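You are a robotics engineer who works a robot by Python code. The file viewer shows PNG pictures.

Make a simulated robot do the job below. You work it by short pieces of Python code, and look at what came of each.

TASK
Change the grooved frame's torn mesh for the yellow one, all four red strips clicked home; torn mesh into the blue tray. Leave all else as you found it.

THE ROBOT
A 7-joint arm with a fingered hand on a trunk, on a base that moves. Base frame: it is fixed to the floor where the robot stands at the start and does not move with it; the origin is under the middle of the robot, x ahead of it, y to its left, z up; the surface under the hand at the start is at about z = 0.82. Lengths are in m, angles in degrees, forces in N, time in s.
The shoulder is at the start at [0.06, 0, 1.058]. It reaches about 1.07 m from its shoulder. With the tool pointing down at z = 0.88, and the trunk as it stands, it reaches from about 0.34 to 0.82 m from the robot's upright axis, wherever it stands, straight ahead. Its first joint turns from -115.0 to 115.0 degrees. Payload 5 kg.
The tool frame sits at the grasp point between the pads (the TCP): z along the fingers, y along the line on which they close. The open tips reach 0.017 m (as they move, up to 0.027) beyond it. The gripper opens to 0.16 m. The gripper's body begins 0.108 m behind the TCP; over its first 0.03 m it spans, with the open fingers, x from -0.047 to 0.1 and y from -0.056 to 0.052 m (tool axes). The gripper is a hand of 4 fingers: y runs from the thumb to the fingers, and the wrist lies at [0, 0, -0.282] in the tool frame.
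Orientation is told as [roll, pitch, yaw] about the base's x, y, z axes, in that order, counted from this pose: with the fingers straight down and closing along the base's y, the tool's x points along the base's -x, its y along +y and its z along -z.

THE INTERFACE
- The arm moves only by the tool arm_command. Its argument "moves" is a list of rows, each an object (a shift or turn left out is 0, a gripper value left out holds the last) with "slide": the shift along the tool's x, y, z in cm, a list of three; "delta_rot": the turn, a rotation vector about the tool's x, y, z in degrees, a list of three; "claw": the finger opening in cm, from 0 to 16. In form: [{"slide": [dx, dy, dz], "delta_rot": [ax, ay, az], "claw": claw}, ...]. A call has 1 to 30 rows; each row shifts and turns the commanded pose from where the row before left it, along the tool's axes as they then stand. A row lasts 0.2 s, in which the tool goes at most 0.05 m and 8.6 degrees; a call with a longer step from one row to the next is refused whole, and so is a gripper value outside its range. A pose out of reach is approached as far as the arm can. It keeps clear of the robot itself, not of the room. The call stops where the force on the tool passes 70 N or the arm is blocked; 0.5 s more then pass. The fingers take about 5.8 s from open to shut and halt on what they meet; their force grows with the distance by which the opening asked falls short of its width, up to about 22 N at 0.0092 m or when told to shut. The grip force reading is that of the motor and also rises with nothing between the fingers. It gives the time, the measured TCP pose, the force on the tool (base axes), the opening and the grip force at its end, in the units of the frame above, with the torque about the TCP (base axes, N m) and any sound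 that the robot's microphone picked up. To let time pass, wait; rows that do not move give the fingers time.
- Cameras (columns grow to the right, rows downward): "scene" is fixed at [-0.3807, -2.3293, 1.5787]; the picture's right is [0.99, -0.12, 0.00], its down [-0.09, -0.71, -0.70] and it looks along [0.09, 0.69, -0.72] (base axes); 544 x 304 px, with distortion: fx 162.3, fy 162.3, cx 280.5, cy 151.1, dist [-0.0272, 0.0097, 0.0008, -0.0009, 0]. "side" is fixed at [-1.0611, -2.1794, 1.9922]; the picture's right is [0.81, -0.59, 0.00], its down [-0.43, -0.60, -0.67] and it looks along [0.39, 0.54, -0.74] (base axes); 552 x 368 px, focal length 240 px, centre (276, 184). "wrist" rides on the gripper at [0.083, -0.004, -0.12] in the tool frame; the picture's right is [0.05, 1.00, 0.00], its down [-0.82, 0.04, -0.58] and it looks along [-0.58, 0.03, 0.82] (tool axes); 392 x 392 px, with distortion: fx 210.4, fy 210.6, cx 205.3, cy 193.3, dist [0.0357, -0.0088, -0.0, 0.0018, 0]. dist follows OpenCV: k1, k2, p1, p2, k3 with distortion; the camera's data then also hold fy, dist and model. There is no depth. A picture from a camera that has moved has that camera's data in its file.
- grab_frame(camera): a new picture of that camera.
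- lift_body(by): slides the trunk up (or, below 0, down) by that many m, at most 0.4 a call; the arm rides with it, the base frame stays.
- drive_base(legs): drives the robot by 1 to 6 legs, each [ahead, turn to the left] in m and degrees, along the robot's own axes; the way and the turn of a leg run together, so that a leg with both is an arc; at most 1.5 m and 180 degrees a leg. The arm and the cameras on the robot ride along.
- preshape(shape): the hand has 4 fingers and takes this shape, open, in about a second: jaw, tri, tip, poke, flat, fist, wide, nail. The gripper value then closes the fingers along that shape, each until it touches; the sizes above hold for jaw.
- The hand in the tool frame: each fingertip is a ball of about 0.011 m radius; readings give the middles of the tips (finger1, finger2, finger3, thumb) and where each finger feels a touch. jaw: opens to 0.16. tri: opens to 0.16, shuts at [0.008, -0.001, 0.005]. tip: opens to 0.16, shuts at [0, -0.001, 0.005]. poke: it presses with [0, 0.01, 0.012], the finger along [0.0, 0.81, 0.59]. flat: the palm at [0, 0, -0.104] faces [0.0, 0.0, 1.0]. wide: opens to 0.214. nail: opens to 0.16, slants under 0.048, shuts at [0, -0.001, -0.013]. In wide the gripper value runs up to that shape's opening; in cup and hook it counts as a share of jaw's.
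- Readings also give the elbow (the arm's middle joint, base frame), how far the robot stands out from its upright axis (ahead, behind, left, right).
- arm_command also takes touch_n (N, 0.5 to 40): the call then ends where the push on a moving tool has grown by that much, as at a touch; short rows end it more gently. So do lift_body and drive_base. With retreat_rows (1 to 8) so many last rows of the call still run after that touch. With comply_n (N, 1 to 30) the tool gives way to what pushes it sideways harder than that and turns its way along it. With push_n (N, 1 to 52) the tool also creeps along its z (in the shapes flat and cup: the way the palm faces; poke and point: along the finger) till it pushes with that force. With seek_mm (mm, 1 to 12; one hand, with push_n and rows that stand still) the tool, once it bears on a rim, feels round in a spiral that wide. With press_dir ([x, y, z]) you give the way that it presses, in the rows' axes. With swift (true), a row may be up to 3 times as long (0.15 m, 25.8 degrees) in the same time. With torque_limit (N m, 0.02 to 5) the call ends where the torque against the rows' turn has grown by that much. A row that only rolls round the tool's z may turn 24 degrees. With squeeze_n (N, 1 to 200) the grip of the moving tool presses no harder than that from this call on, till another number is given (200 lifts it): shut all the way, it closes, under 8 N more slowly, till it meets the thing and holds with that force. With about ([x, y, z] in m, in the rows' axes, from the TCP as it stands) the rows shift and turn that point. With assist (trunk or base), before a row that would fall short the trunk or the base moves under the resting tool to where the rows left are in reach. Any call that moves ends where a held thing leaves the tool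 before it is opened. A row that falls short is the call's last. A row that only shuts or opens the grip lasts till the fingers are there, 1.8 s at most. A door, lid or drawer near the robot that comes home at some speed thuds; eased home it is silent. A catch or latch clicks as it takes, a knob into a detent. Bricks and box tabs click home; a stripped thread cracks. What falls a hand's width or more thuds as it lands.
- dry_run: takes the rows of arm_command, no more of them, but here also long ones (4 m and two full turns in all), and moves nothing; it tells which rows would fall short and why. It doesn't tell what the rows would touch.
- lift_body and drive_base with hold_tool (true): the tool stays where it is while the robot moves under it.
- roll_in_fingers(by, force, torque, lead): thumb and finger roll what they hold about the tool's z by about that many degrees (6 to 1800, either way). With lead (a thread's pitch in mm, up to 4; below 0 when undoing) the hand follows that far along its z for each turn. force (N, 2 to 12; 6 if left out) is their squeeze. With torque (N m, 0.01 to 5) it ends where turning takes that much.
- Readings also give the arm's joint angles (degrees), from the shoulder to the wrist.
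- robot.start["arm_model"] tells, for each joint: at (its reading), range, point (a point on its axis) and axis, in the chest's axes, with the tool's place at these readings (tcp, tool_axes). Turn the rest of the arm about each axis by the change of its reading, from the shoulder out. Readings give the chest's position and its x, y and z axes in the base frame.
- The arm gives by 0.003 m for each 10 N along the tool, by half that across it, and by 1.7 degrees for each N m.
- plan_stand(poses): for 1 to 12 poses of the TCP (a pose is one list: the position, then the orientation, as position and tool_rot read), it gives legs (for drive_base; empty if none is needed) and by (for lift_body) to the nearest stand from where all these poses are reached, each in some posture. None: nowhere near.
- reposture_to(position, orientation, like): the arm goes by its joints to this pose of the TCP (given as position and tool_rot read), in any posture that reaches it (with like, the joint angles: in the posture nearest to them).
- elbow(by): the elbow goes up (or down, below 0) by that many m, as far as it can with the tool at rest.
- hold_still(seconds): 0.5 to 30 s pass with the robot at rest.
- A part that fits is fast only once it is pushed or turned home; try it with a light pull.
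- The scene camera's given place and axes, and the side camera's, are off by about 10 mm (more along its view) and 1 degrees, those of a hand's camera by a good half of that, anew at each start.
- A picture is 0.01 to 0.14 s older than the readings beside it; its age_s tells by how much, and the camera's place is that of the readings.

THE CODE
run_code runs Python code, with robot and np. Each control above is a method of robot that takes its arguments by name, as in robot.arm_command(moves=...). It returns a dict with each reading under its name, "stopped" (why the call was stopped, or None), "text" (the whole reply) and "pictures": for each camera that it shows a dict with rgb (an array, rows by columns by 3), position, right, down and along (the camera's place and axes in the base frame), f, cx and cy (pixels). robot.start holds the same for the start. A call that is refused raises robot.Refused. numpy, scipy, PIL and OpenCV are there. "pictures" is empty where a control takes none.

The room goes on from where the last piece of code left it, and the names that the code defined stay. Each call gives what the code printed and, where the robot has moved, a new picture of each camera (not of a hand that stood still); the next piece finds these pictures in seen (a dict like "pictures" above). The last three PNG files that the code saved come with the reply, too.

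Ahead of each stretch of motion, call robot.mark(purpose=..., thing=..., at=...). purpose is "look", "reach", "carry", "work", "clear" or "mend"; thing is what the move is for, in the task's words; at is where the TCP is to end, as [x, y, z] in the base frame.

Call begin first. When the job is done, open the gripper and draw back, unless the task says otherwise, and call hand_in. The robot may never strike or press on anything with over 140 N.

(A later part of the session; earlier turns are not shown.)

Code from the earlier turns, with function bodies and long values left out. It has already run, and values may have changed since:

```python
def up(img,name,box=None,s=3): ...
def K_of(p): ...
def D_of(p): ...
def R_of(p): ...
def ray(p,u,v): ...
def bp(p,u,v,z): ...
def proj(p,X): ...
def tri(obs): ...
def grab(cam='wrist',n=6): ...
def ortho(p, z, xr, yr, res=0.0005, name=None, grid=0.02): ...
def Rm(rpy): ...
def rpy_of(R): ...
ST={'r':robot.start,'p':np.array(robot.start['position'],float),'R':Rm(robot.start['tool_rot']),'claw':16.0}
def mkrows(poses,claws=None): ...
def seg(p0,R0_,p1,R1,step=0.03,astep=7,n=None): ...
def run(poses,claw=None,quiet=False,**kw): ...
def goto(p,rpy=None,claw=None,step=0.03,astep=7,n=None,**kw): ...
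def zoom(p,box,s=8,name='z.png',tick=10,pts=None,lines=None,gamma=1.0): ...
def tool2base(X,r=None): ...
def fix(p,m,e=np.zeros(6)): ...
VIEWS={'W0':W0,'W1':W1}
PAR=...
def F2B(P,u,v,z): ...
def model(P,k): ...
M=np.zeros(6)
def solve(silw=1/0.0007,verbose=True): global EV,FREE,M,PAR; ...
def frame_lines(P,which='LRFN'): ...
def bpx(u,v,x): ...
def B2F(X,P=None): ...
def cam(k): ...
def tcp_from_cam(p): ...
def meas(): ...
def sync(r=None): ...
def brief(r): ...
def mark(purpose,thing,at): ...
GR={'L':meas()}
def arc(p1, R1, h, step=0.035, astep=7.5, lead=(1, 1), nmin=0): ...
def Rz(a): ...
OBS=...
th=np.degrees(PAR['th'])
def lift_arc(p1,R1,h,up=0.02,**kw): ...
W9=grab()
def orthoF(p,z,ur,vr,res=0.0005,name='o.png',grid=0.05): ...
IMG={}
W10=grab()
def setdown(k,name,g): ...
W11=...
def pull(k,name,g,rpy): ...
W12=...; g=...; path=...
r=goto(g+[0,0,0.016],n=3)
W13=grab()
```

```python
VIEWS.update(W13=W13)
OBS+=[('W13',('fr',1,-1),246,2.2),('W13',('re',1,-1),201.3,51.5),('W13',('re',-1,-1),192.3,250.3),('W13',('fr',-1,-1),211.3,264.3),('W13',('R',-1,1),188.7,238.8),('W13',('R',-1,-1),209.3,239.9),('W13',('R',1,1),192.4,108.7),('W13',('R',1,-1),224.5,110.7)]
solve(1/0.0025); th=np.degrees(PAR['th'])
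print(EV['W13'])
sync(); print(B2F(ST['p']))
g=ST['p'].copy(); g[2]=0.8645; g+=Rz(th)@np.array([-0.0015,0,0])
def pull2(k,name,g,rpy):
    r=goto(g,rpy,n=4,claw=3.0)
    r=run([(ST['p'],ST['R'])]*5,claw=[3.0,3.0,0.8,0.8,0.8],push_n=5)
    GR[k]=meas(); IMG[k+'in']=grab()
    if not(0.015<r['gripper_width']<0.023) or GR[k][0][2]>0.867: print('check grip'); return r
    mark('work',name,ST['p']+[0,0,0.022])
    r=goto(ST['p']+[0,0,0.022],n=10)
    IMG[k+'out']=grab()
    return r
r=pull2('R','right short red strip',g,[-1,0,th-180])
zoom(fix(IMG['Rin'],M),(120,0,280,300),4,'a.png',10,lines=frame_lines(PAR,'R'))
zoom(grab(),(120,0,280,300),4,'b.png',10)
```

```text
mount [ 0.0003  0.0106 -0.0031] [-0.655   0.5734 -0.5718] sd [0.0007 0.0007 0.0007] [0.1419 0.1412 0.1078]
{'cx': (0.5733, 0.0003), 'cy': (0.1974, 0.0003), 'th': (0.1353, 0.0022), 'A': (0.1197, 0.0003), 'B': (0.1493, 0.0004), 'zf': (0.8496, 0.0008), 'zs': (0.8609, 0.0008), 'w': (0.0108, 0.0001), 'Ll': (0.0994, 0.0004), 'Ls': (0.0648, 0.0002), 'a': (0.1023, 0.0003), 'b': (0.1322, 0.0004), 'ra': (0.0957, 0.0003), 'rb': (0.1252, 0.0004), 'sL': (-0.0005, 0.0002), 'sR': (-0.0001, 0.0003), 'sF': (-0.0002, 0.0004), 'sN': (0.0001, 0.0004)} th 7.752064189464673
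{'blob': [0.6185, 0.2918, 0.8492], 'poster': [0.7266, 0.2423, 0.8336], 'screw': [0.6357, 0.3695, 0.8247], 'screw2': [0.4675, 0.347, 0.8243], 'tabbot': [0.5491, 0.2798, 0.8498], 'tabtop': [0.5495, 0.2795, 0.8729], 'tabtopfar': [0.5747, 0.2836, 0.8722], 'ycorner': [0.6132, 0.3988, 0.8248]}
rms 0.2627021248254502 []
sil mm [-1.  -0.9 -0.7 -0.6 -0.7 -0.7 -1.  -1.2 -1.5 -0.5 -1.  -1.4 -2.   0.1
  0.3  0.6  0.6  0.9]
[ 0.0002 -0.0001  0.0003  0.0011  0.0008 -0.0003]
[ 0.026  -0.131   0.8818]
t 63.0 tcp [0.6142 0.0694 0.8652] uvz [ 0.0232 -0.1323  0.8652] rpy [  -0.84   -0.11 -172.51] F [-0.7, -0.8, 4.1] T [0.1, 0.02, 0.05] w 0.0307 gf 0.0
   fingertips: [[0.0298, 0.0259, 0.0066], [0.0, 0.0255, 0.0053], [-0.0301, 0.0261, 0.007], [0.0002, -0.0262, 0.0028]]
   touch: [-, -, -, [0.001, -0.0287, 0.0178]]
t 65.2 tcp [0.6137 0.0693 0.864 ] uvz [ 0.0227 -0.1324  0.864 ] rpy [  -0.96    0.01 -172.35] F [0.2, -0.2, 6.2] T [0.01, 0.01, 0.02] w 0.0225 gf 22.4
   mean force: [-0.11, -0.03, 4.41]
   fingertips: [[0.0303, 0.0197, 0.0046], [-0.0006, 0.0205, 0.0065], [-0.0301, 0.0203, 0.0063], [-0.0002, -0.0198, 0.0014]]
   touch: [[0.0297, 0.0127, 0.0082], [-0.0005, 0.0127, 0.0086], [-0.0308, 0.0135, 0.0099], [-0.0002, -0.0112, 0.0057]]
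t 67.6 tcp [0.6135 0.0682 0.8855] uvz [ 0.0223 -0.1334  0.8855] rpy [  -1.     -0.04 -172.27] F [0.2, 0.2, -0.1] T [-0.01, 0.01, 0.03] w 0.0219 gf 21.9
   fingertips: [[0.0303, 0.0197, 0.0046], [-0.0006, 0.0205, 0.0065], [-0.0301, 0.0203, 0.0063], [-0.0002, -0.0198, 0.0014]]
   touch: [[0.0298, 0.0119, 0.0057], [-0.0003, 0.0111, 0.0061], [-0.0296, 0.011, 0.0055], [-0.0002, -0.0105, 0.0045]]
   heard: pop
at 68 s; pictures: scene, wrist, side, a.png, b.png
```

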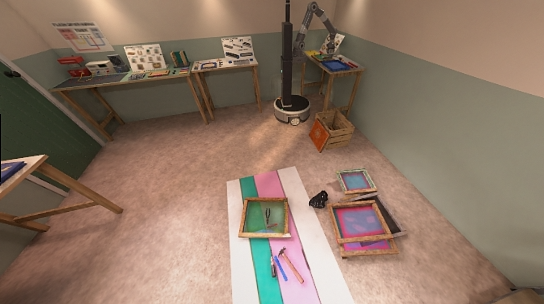

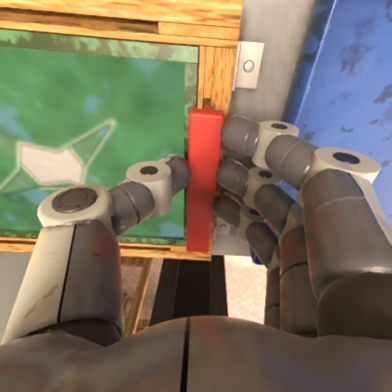

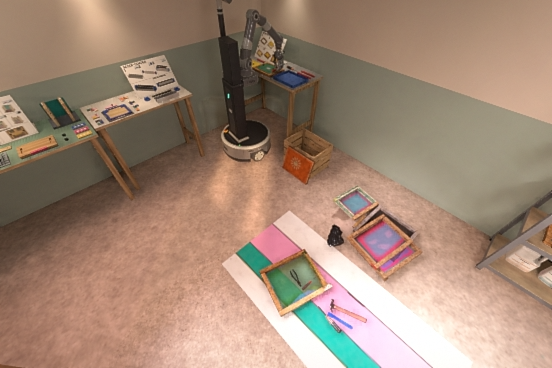

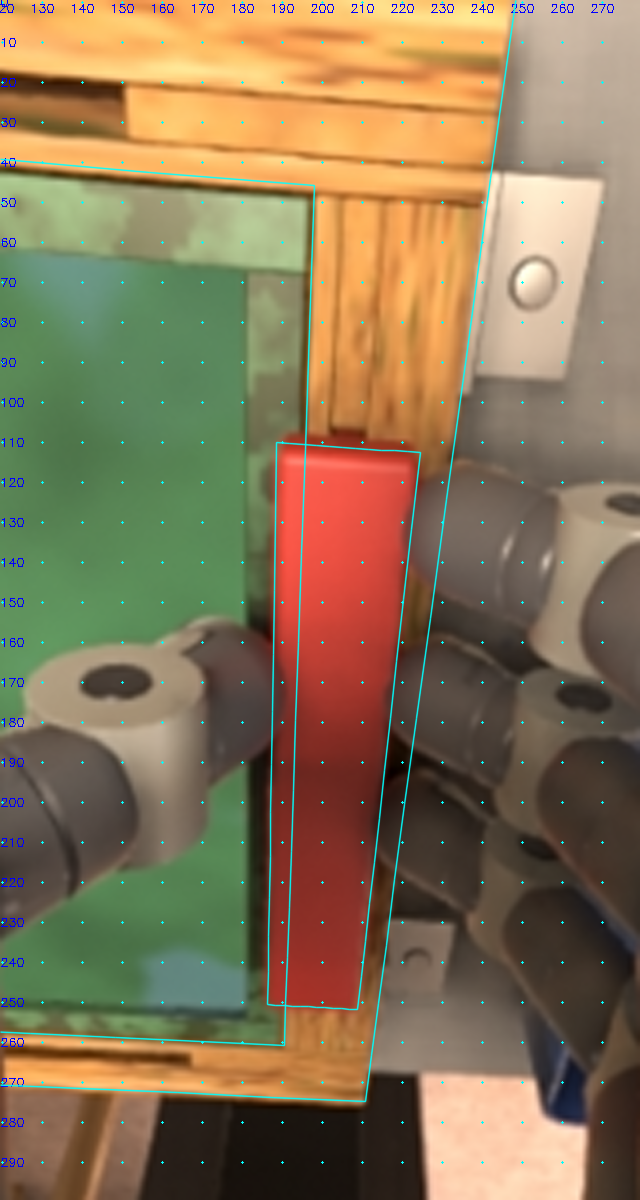

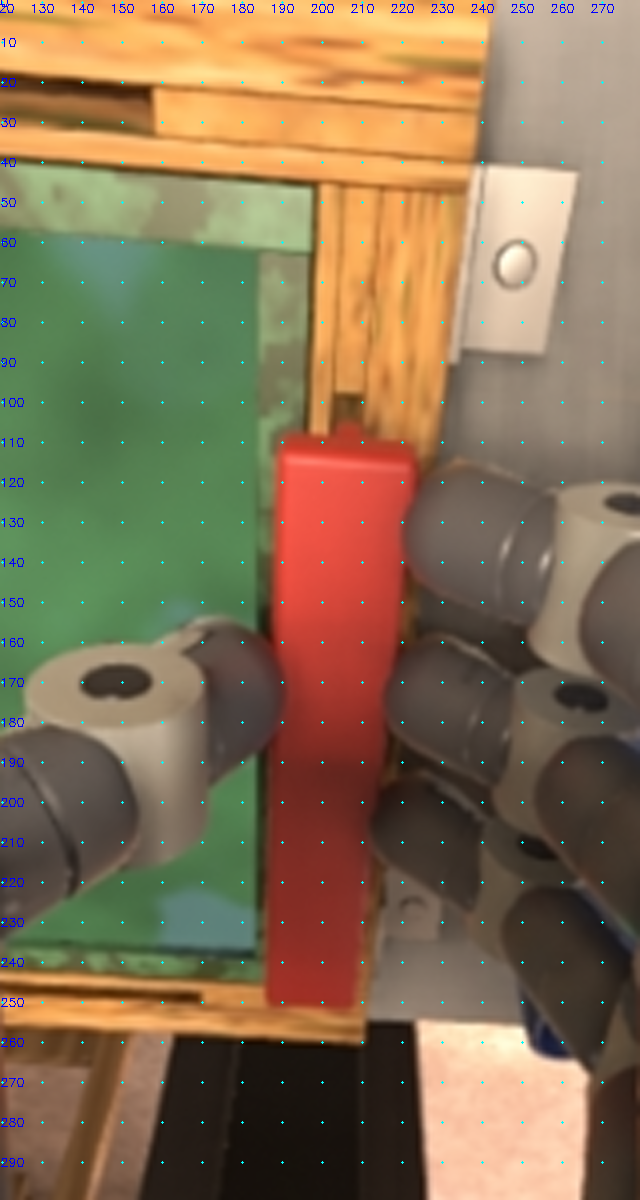

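```python
g=F2B(PAR,0.287,-0.182,0.8435)
mark('carry','right short red strip',g)
path=lift_arc(g+[0,0,0.045],Rz(90)@GR['R'][1],0.925,up=0.015)
print(len(path),robot.dry_run(moves=mkrows(path))['text'][:100])
r=run(path)
W14=grab()
up(W14['rgb'],'a.png',s=2)
orthoF(fix(W14,M),0.835,(0.1,0.42),(-0.5,-0.05),0.0005,'b.png',0.02);
```

```text
15 every row is in reach
fingertips at the last pose, as now bent (base frame): [[0.898, 0.088, 0.882],
t 71.1 tcp [0.8834 0.056  0.8859] uvz [ 0.2882 -0.1819  0.8859] rpy [ -1.04  -0.29 -82.02] F [-0.9, -0.5, -0.1] T [-0.01, -0.01, 0.0] w 0.0219 gf 22.0
   fingertips: [[0.0303, 0.0197, 0.0046], [-0.0006, 0.0205, 0.0065], [-0.0301, 0.0203, 0.0063], [-0.0002, -0.0198, 0.0014]]
   touch: [[0.0298, 0.0114, 0.0057], [-0.0002, 0.0112, 0.0058], [-0.0297, 0.0111, 0.0054], [-0.0004, -0.0112, 0.0053]]
at 71 s; pictures: scene, wrist, side, a.png, b.png
```

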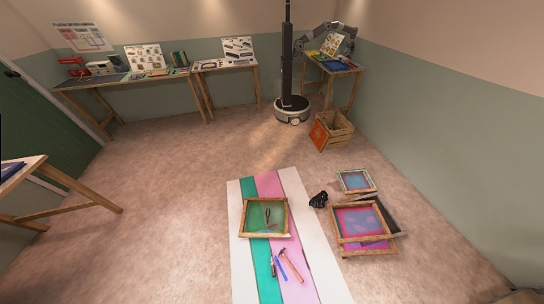

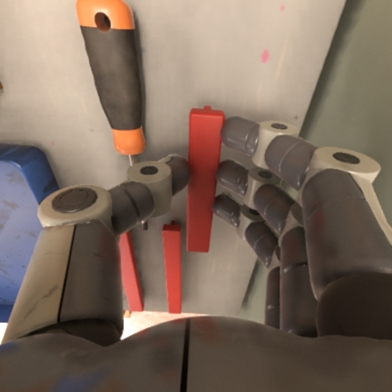

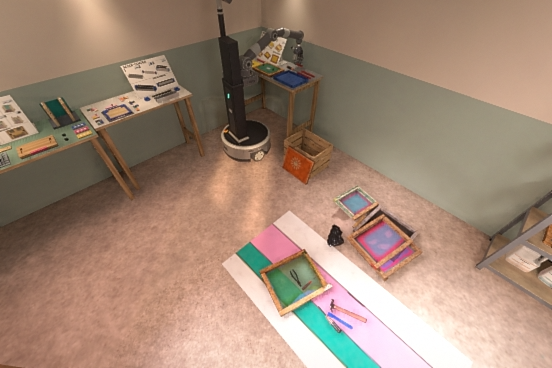

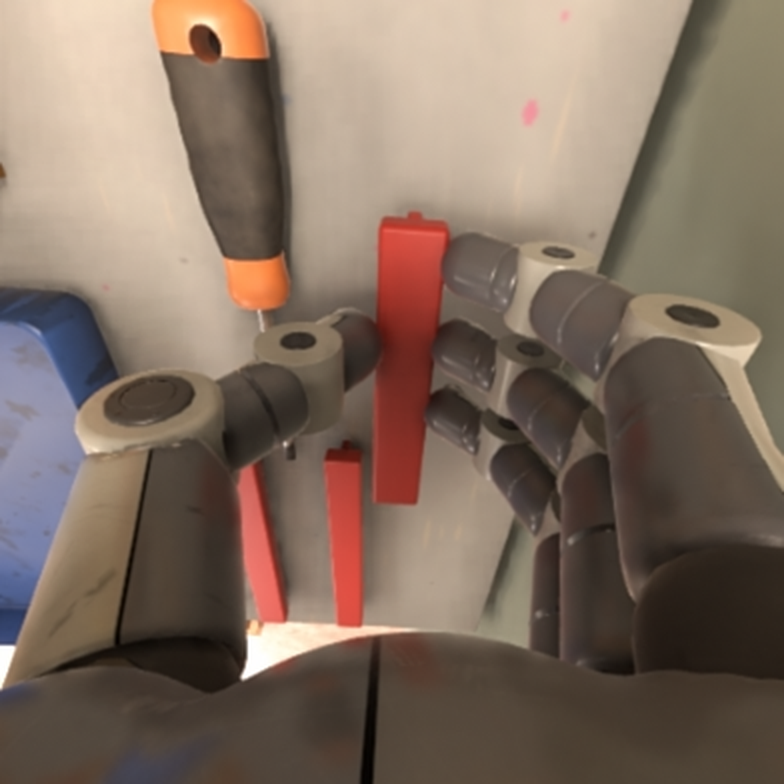

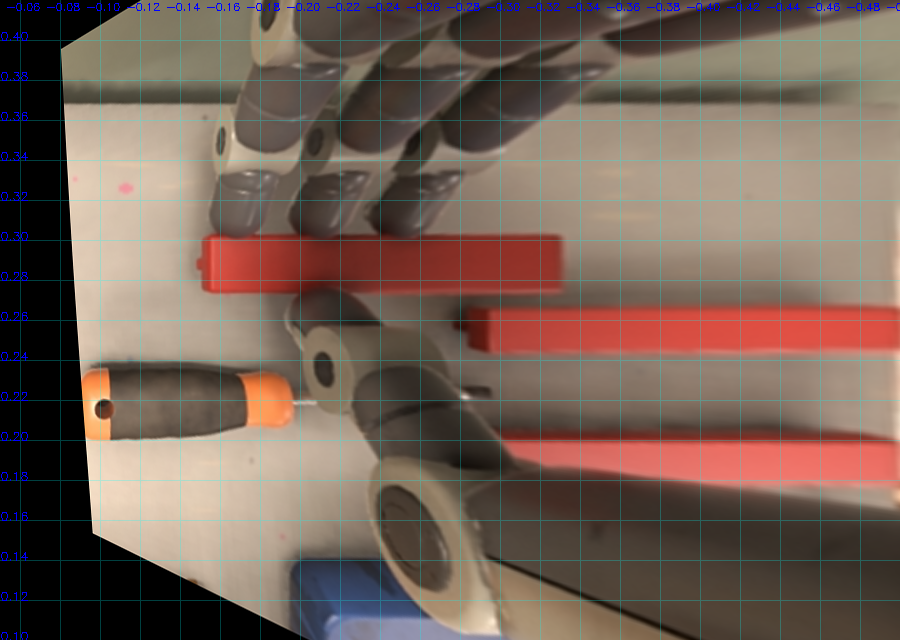

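```python
r=goto(g+[0,0,0.018],n=3,quiet=True)
if setdown('R','right short red strip',g):
    zoom(IMG['Rpark'],(60,0,280,300),4,'a.png',10)
    g=F2B(PAR,0,0,0.866)
    mark('reach','torn mesh',g)
    path=lift_arc(g+[0,0,0.06],Rm([0,0,th]),0.945,up=0.03,astep=6.5)
    print(len(path),robot.dry_run(moves=mkrows(path))['text'][:100])
    print([B2F(p[0]).round(3).tolist() for p in path])
```

```text
t 74.5 tcp [0.8827 0.0556 0.8446] uvz [ 0.2874 -0.1822  0.8446] rpy [ -0.84  -0.17 -82.09] F [0.5, -0.1, 0.4] T [0.04, 0.02, -0.02] w 0.0216 gf 21.9
   fingertips: [[0.0291, 0.0185, 0.0046], [-0.0001, 0.0189, 0.0057], [-0.0294, 0.0191, 0.0052], [-0.0006, -0.0201, 0.0027]]
   touch: [[0.0295, 0.0109, 0.0061], [-0.0001, 0.011, 0.006], [-0.0296, 0.0108, 0.0069], [-0.0002, -0.0111, 0.0046]]
   stopped in row 9: the force on the tool changed by as much as was asked; the commanded pose now lies on the row's line, as far along as the tool got
t 75.9 tcp [0.8827 0.0557 0.8445] uvz [ 0.2874 -0.1821  0.8445] rpy [ -0.85  -0.22 -82.08] F [0.0, 0.8, 0.2] T [-0.01, 0.0, 0.01] w 0.0339 gf 0.0
   mean force: [-0.14, -0.14, 0.51]
   fingertips: [[0.0296, 0.0277, 0.0073], [0.0005, 0.0281, 0.0073], [-0.0308, 0.0267, 0.0062], [-0.0005, -0.0295, 0.0048]]
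17 every row is in reach
fingertips at the last pose, as now bent (base frame): [[0.54, 0.223, 0.919], 
[[0.287, -0.182, 0.857], [0.287, -0.182, 0.875], [0.275, -0.174, 0.903], [0.255, -0.161, 0.918], [0.235, -0.149, 0.926], [0.215, -0.136, 0.933], [0.195, -0.124, 0.938], [0.175, -0.111, 0.941], [0.156, -0.099, 0.944], [0.137, -0.087, 0.946], [0.116, -0.074, 0.947], [0.096, -0.061, 0.947], [0.077, -0.049, 0.947], [0.058, -0.037, 0.946], [0.038, -0.024, 0.943], [0.018, -0.011, 0.939], [0.0, 0.0, 0.926]]
at 76 s; pictures: scene, wrist, side, a.png
```

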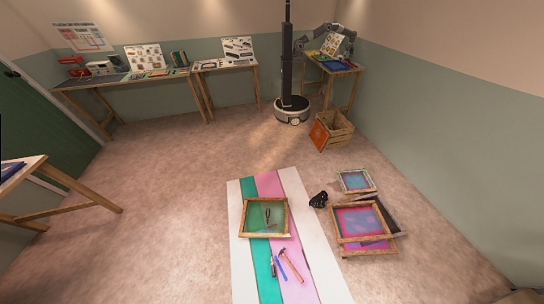

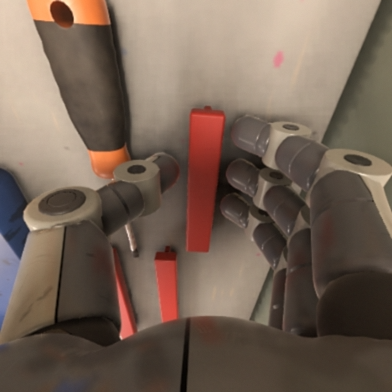

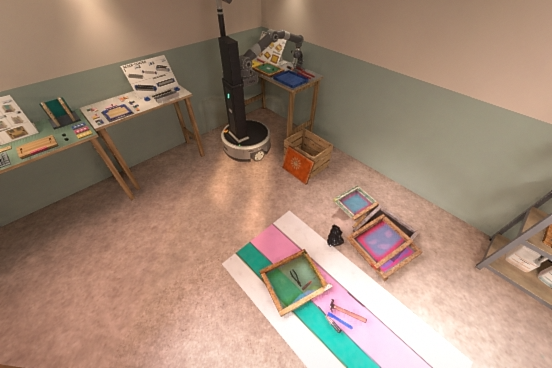

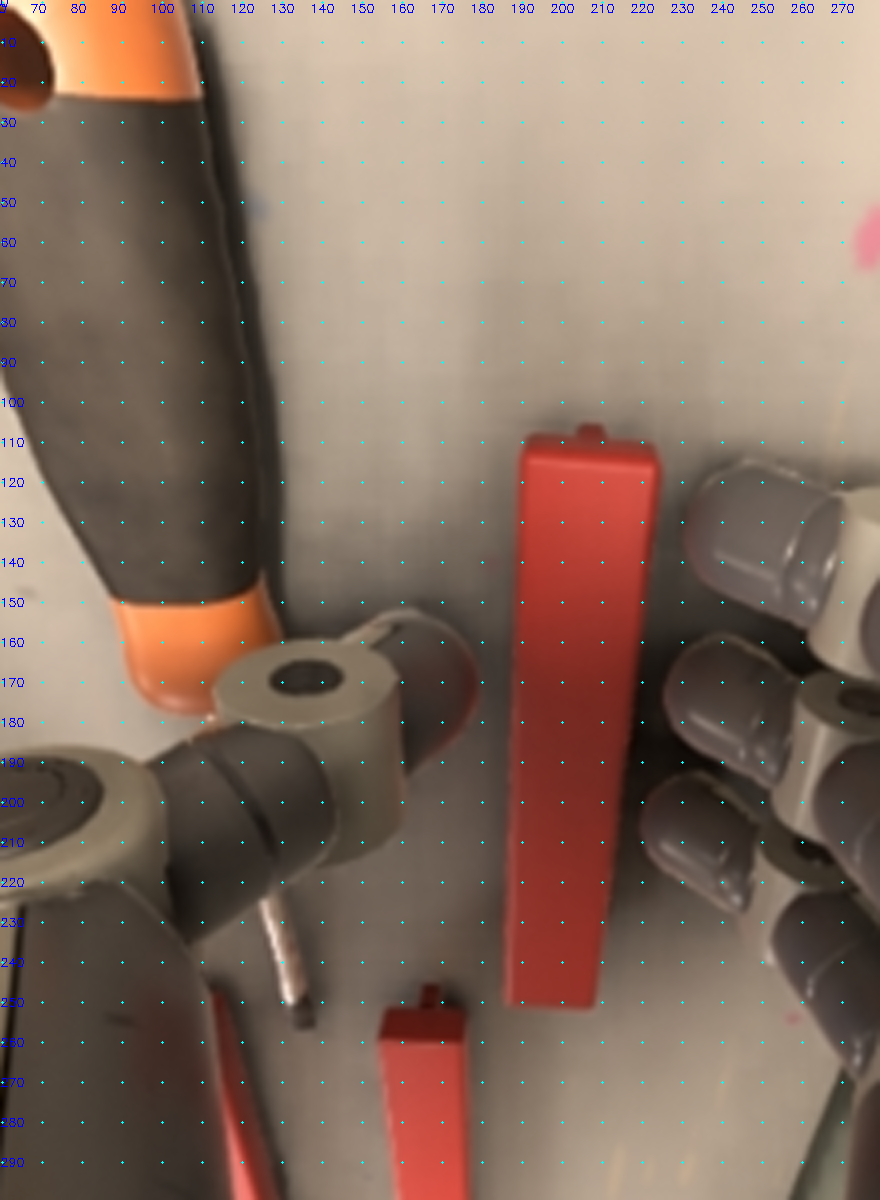

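```python
r=run(path,claw=[None]*3+[16]*(len(path)-3))
r=robot.preshape(shape='wide'); ST['r']=r; brief(r)
W15=grab()
tabs=[F2B(PAR,u,v,0.8725) for u in(-.013,.013) for v in(-.085,.085)]
zoom(fix(W15,M),(0,0,392,392),3,'b.png',20,lines=frame_lines(PAR,''),pts=tabs)
```

```text
t 79.8 tcp [0.5762 0.2003 0.9247] uvz [0.0032 0.0025 0.9247] rpy [ 0.18 -0.25  7.65] F [0.2, 0.2, 1.0] T [0.04, -0.02, -0.01] w 0.1595 gf 0.0
   fingertips: [[0.0298, 0.0898, 0.0061], [-0.0001, 0.0906, 0.0068], [-0.0301, 0.0908, 0.007], [0.0002, -0.0914, 0.0035]]
t 80.7 tcp [0.5764 0.2002 0.9247] uvz [0.0034 0.0024 0.9247] rpy [ 0.24 -0.14  7.49] F [-0.3, -0.1, 0.5] T [0.01, 0.01, 0.04] w 0.2119 gf 0.2
   fingertips: [[0.0302, 0.1168, -0.0096], [-0.0006, 0.1185, -0.0107], [-0.0294, 0.1184, -0.0109], [0.0002, -0.1186, -0.0153]]
at 81 s; pictures: scene, wrist, side, b.png
```

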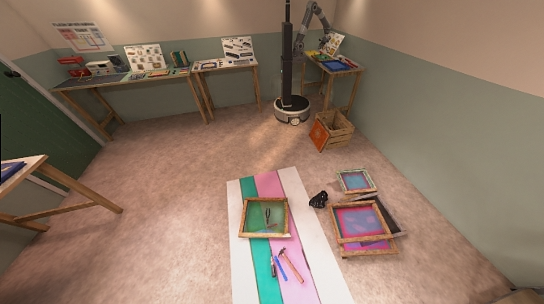

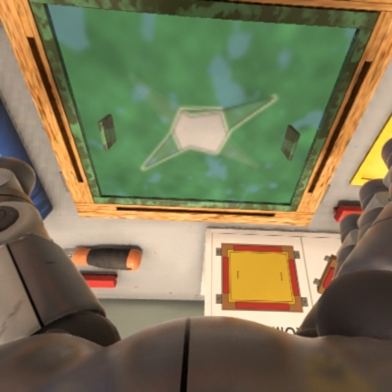

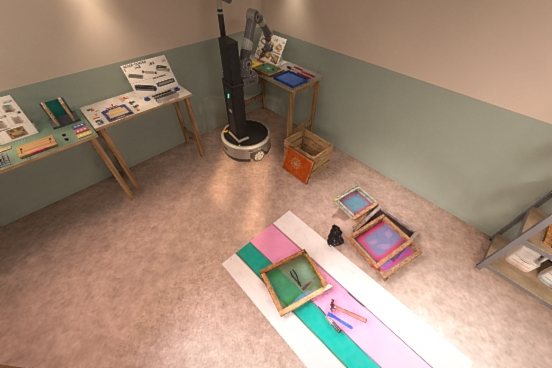

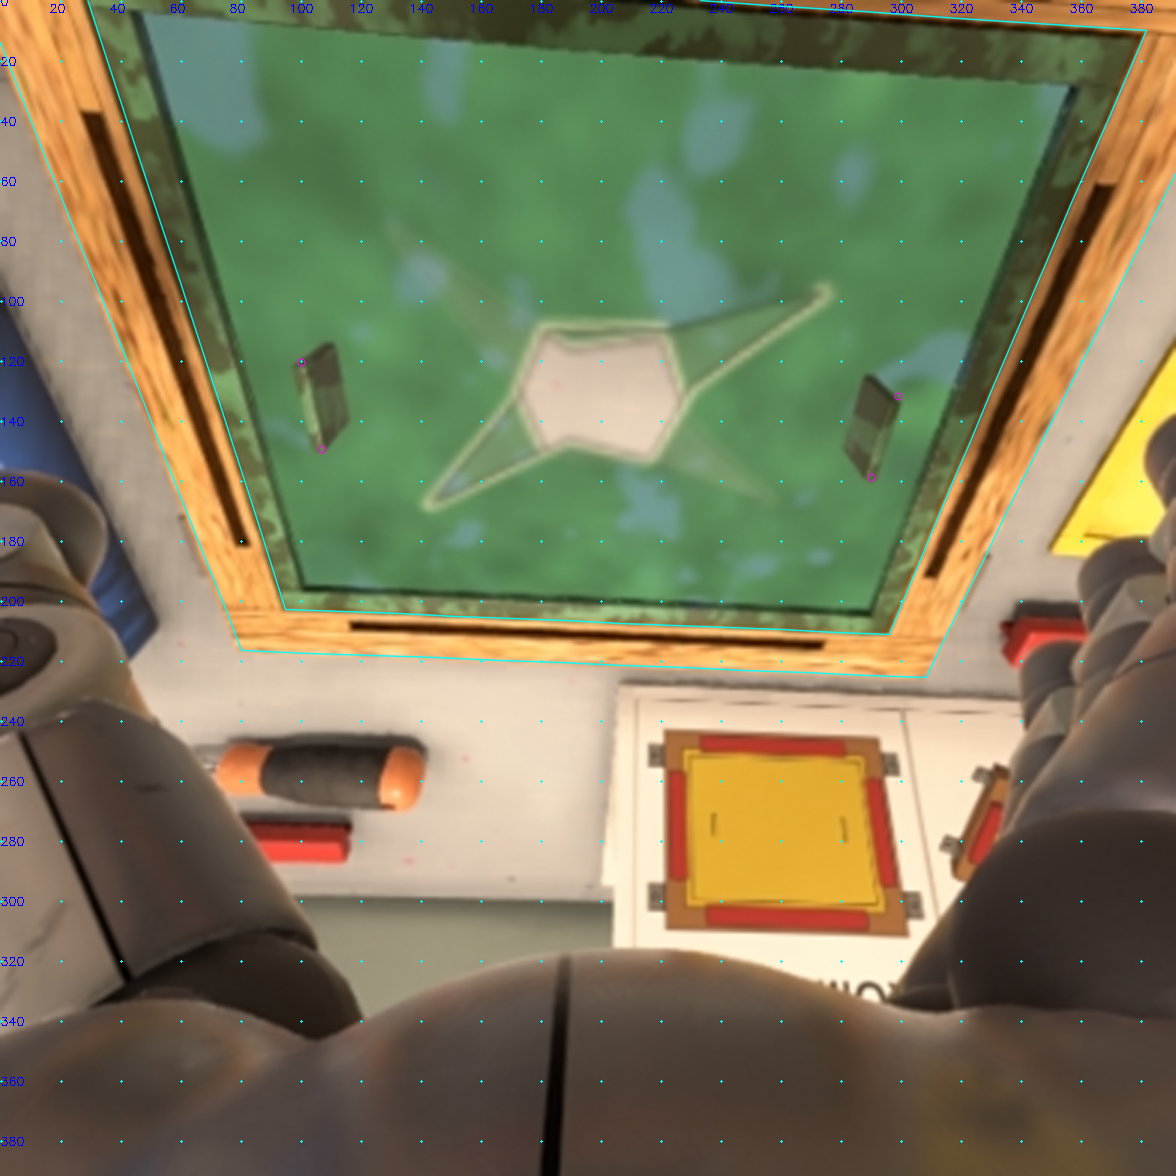

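```python
sync()
r=goto(F2B(PAR,0,0.0005,0.878),[0.5,0,th],n=5,claw=18.6)
print(tool2base(r['fingertips'])[:,2])
up(grab()['rgb'],'a.png',s=2)
```

```text
t 82.1 tcp [0.572  0.1967 0.8796] uvz [-0.0014 -0.0005  0.8796] rpy [0.3  0.38 7.95] F [-0.3, -0.3, -0.2] T [0.03, 0.0, 0.0] w 0.1861 gf 0.1
   fingertips: [[0.0299, 0.101, -0.0007], [0.0002, 0.1022, -0.001], [-0.0302, 0.1029, -0.0015], [0.0, -0.1013, -0.0022]]
[0.8799 0.88   0.8803 0.8802]
at 82 s; pictures: scene, wrist, side, a.png
```

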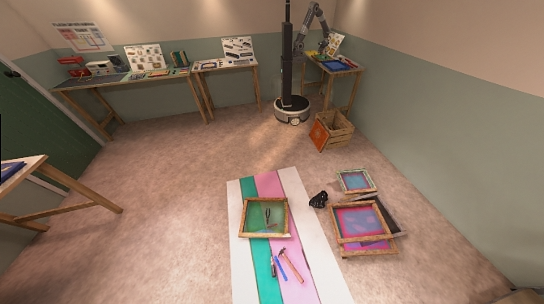

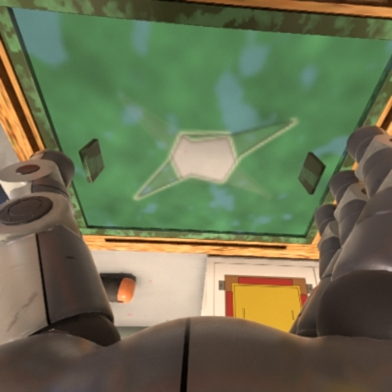

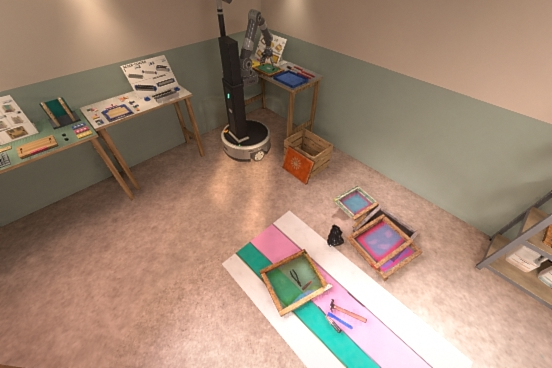

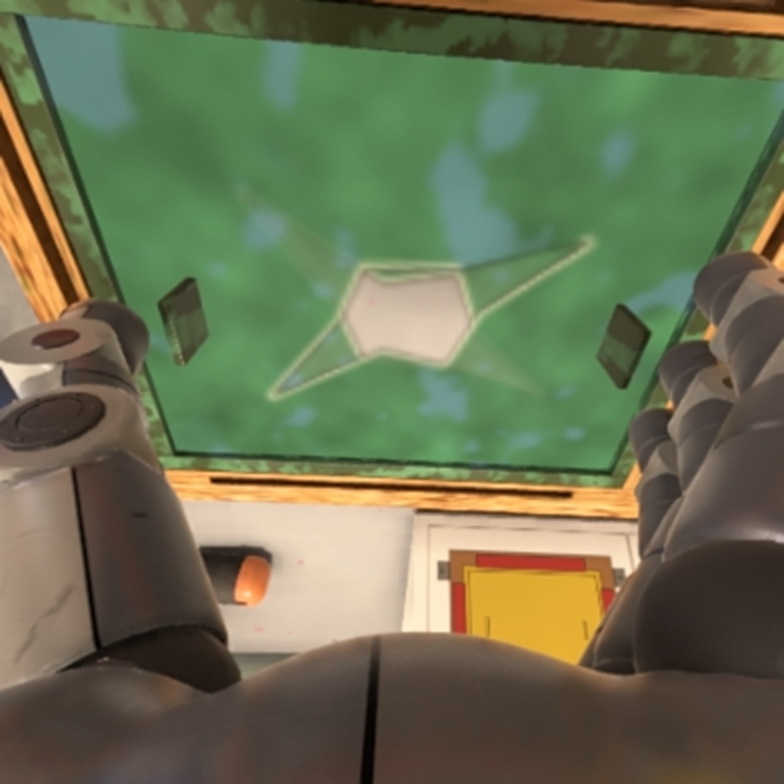

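```python
r=goto(ST['p']+Rz(th)@np.array([0.001,0,-0.009]),n=2,claw=18.0,quiet=True)
r=run([(ST['p'],ST['R'])],claw=16.4,squeeze_n=14)
GR['G']=meas(); IMG['Gin']=grab()
up(IMG['Gin']['rgb'],'a.png',s=2)
if r['gripper_force']>5:
    mark('carry','torn mesh',F2B(PAR,0.005,-0.35,0.85))
    r=goto(ST['p']+[0,0,0.03],n=6)
    IMG['Gout']=grab(); up(IMG['Gout']['rgb'],'b.png',s=2)
```

```text
t 84.3 tcp [0.5716 0.1961 0.8713] uvz [-0.0019 -0.001   0.8713] rpy [-0.09  0.35  7.94] F [-0.6, -1.9, 3.4] T [-0.26, -0.04, 0.0] w 0.1635 gf 7.7
   mean force: [0.1, -0.72, 0.92]
   fingertips: [[0.0301, 0.088, 0.0063], [0.0002, 0.0991, 0.0023], [-0.0303, 0.0877, 0.0057], [-0.0008, -0.0955, 0.0018]]
   touch: [-, [-0.0001, 0.0903, -0.0004], -, [0.0002, -0.0848, 0.0002]]
t 86.0 tcp [0.573  0.1966 0.899 ] uvz [-0.0004 -0.0008  0.899 ] rpy [0.41 0.27 7.97] F [0.2, 0.2, -0.9] T [-0.01, 0.03, -0.02] w 0.1622 gf 1.9
   fingertips: [[0.0305, 0.092, 0.0048], [0.0006, 0.0964, 0.0031], [-0.03, 0.0912, 0.0049], [0.0, -0.0975, 0.0007]]
   touch: [-, [0.0002, 0.0885, 0.0011], -, [0.0002, -0.0877, 0.0009]]
at 86 s; pictures: scene, wrist, side, a.png, b.png
```

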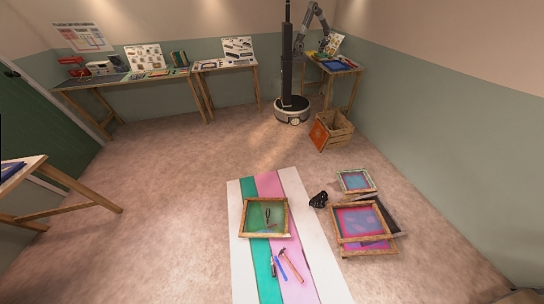

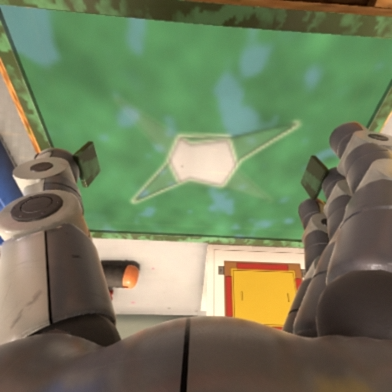

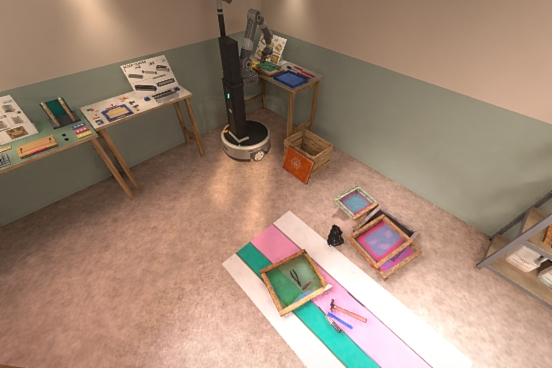

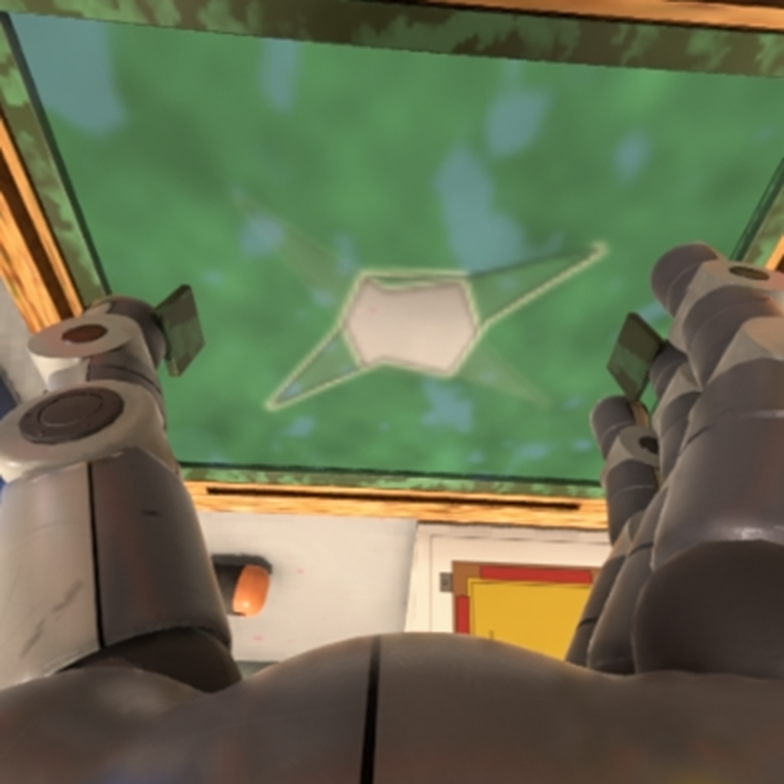

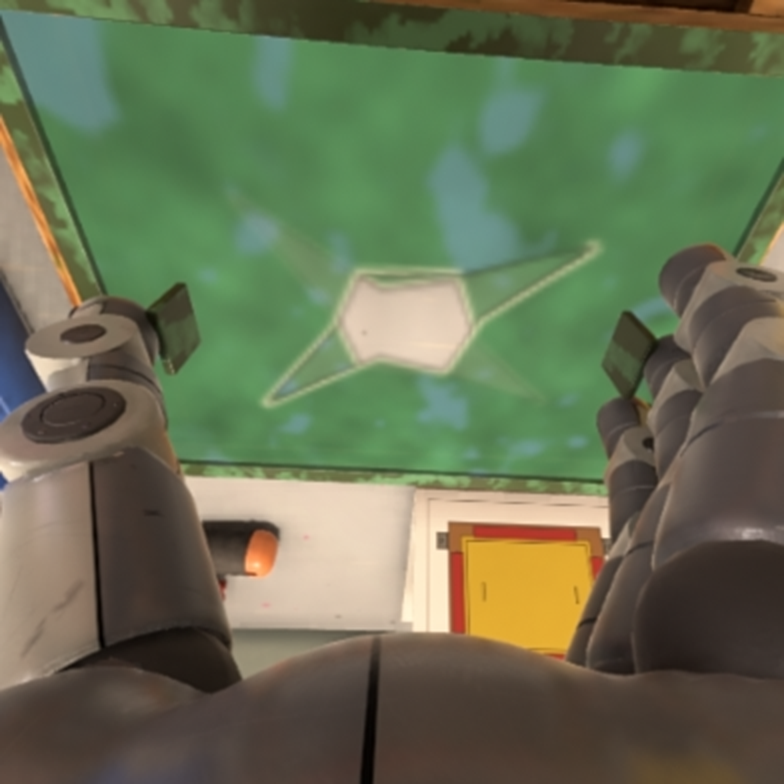

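```python
for z in(0.85,0.86):
    print(z,[B2F(bp(fix(w,M),u,v,z))[:2] for w,u,v in[(W11,184.5,283),(W9,217,281),(W10,139,264),(W10,91,0),(W12,329,0),(W12,292,120)]])
print([B2F(bp(fix(w,M),u,v,0.82))[:2] for w,u,v in[(W11,187,263.5),(W9,216,261),(W12,312,0),(W12,282,110)]])
r=goto(ST['p']+[0,0,0.018],n=3,claw=15.2)
up(grab()['rgb'],'b.png',s=2)
```

```text
0.85 [array([-0.1163, -0.2098]), array([ 0.1337, -0.2113]), array([ 0.1273, -0.516 ]), array([ 0.1297, -0.2988]), array([ 0.1246, -0.1997]), array([ 0.0524, -0.1999])]
0.86 [array([-0.1155, -0.1929]), array([ 0.1318, -0.1952]), array([ 0.1317, -0.5016]), array([ 0.134 , -0.2996]), array([ 0.1234, -0.1957]), array([ 0.0552, -0.1958])]
[array([-0.1152, -0.2058]), array([ 0.1325, -0.2048]), array([ 0.1278, -0.1999]), array([ 0.0525, -0.2   ])]
t 87.1 tcp [0.5722 0.1972 0.9167] uvz [-0.0012 -0.      0.9167] rpy [0.43 0.24 7.91] F [0.3, -0.5, -1.0] T [0.01, 0.02, -0.02] w 0.1605 gf 13.9
   fingertips: [[0.0293, 0.085, 0.0074], [-0.0006, 0.099, 0.0016], [-0.0301, 0.0836, 0.0078], [-0.0008, -0.0953, 0.0035]]
   touch: [-, [0.0004, 0.0898, 0.0005], -, [0.0006, -0.0846, 0.0034]]
at 87 s; pictures: scene, wrist, side, b.png
```

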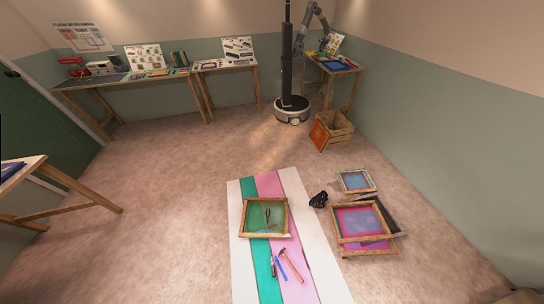

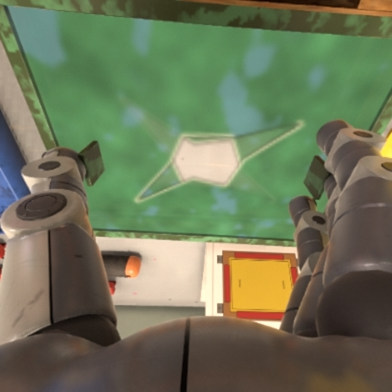

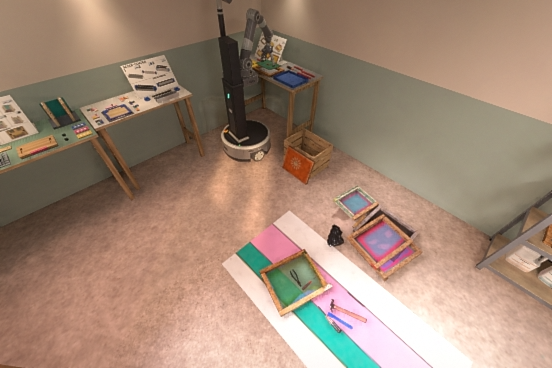

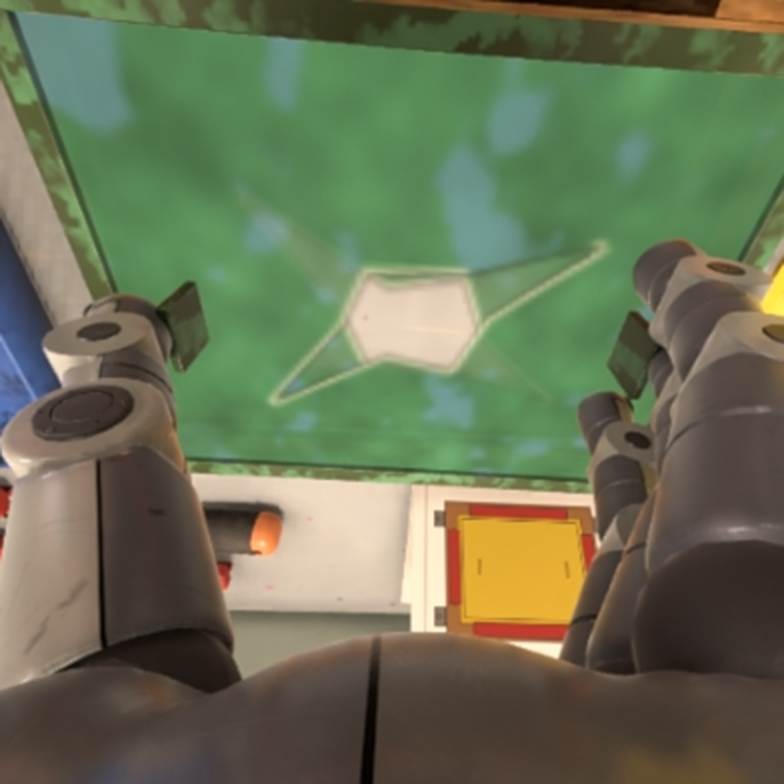

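```python
g=F2B(PAR,0.008,-0.355,0.85)
mark('carry','torn mesh',g)
r=run(arc(g+[0,0,0.05],ST['R'],0.925,step=0.028))
r=goto(g+[0,0,-0.006],n=12,touch_n=2)
W16=grab(); up(W16['rgb'],'b.png',s=2)
up(grab('side',4)['rgb'],'d.png',(235,20,330,100),10)
```

```text
t 90.1 tcp [ 0.6271 -0.1548  0.9029] uvz [ 0.0057 -0.3562  0.9029] rpy [0.55 0.26 8.04] F [-0.5, 0.5, -0.2] T [-0.04, -0.02, -0.01] w 0.1595 gf 13.7
   fingertips: [[0.0298, 0.0857, 0.0085], [-0.0006, 0.0961, 0.0036], [-0.0301, 0.0836, 0.0078], [0.0002, -0.0971, 0.0017]]
   touch: [-, [0.0, 0.0883, 0.0025], -, [-0.0001, -0.0855, 0.0022]]
t 93.0 tcp [ 0.6262 -0.1535  0.8539] uvz [ 0.0051 -0.3548  0.8539] rpy [0.36 0.18 7.97] F [0.0, -0.9, 0.5] T [-0.07, 0.0, -0.05] w 0.1595 gf 13.9
   fingertips: [[0.0298, 0.0857, 0.0085], [0.0004, 0.0959, 0.0042], [-0.0301, 0.0836, 0.0078], [0.0002, -0.0971, 0.0017]]
   touch: [-, [0.0005, 0.0879, 0.0015], -, [-0.0008, -0.0862, 0.0014]]
   stopped in row 12: the force on the tool changed by as much as was asked; the commanded pose now lies on the row's line, as far along as the tool got
at 93 s; pictures: scene, wrist, side, b.png, d.png
```

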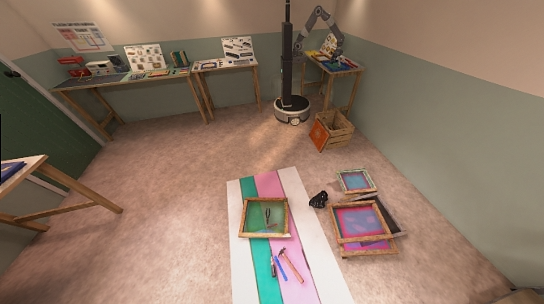

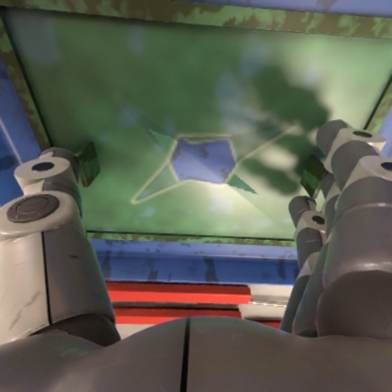

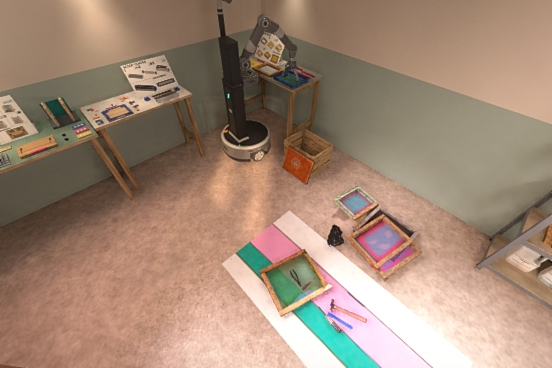

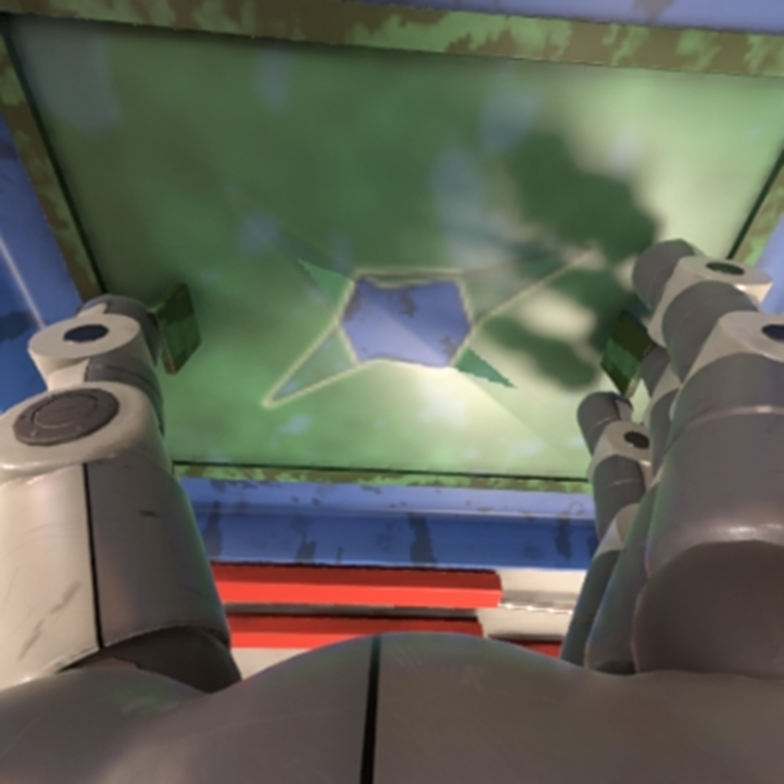

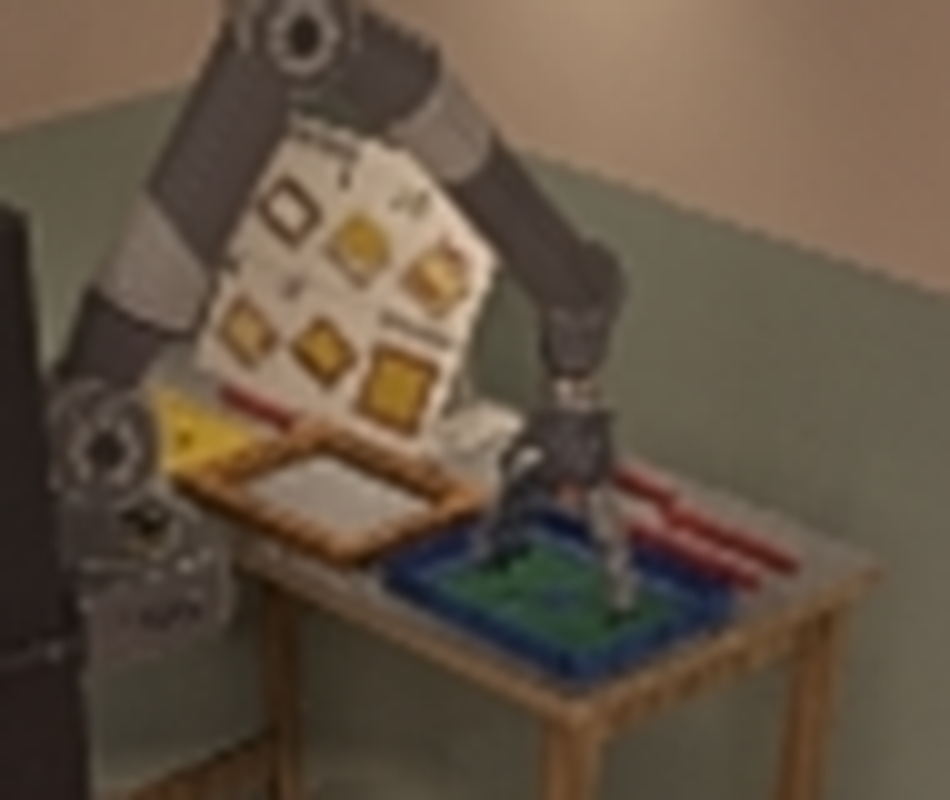

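```python
mark('clear','torn mesh',ST['p']+[0,0,0.04])
r=run([(ST['p'],ST['R'])],claw=19.2)
g=F2B(PAR,-0.0255,0.322,0.846)
mark('reach','yellow mesh',g)
path=lift_arc(g+[0,0,0.06],Rm([0.4,0,th-1.8]),0.94,up=0.035,step=0.042)
r=run(path)
W17=grab()
Yc=[F2B(PAR,*a,0.826) for a in[(0.0666,0.194),(0.0726,0.4426),(-0.1164,0.4512),(-0.125,0.2009)]]
zoom(fix(W17,M),(0,0,392,392),3,'b.png',20,pts=Yc)
```

```text
t 94.5 tcp [ 0.627  -0.1542  0.8547] uvz [ 0.0057 -0.3556  0.8547] rpy [0.43 0.22 7.86] F [0.3, 0.2, 0.7] T [-0.03, 0.02, 0.01] w 0.1934 gf 0.0
   mean force: [0.07, -0.05, -0.07]
   fingertips: [[0.0301, 0.1052, -0.0044], [0.0, 0.1071, -0.0038], [-0.0292, 0.1061, -0.0045], [-0.0001, -0.1089, -0.0075]]
t 98.8 tcp [0.5067 0.5118 0.9073] uvz [-0.0236  0.3205  0.9073] rpy [0.03 0.08 5.94] F [1.1, 0.1, 0.2] T [0.02, 0.0, -0.02] w 0.1927 gf 0.1
   fingertips: [[0.0301, 0.1052, -0.0044], [0.0, 0.1071, -0.0038], [-0.0292, 0.1061, -0.0045], [-0.0001, -0.1089, -0.0075]]
at 99 s; pictures: scene, wrist, side, b.png
```

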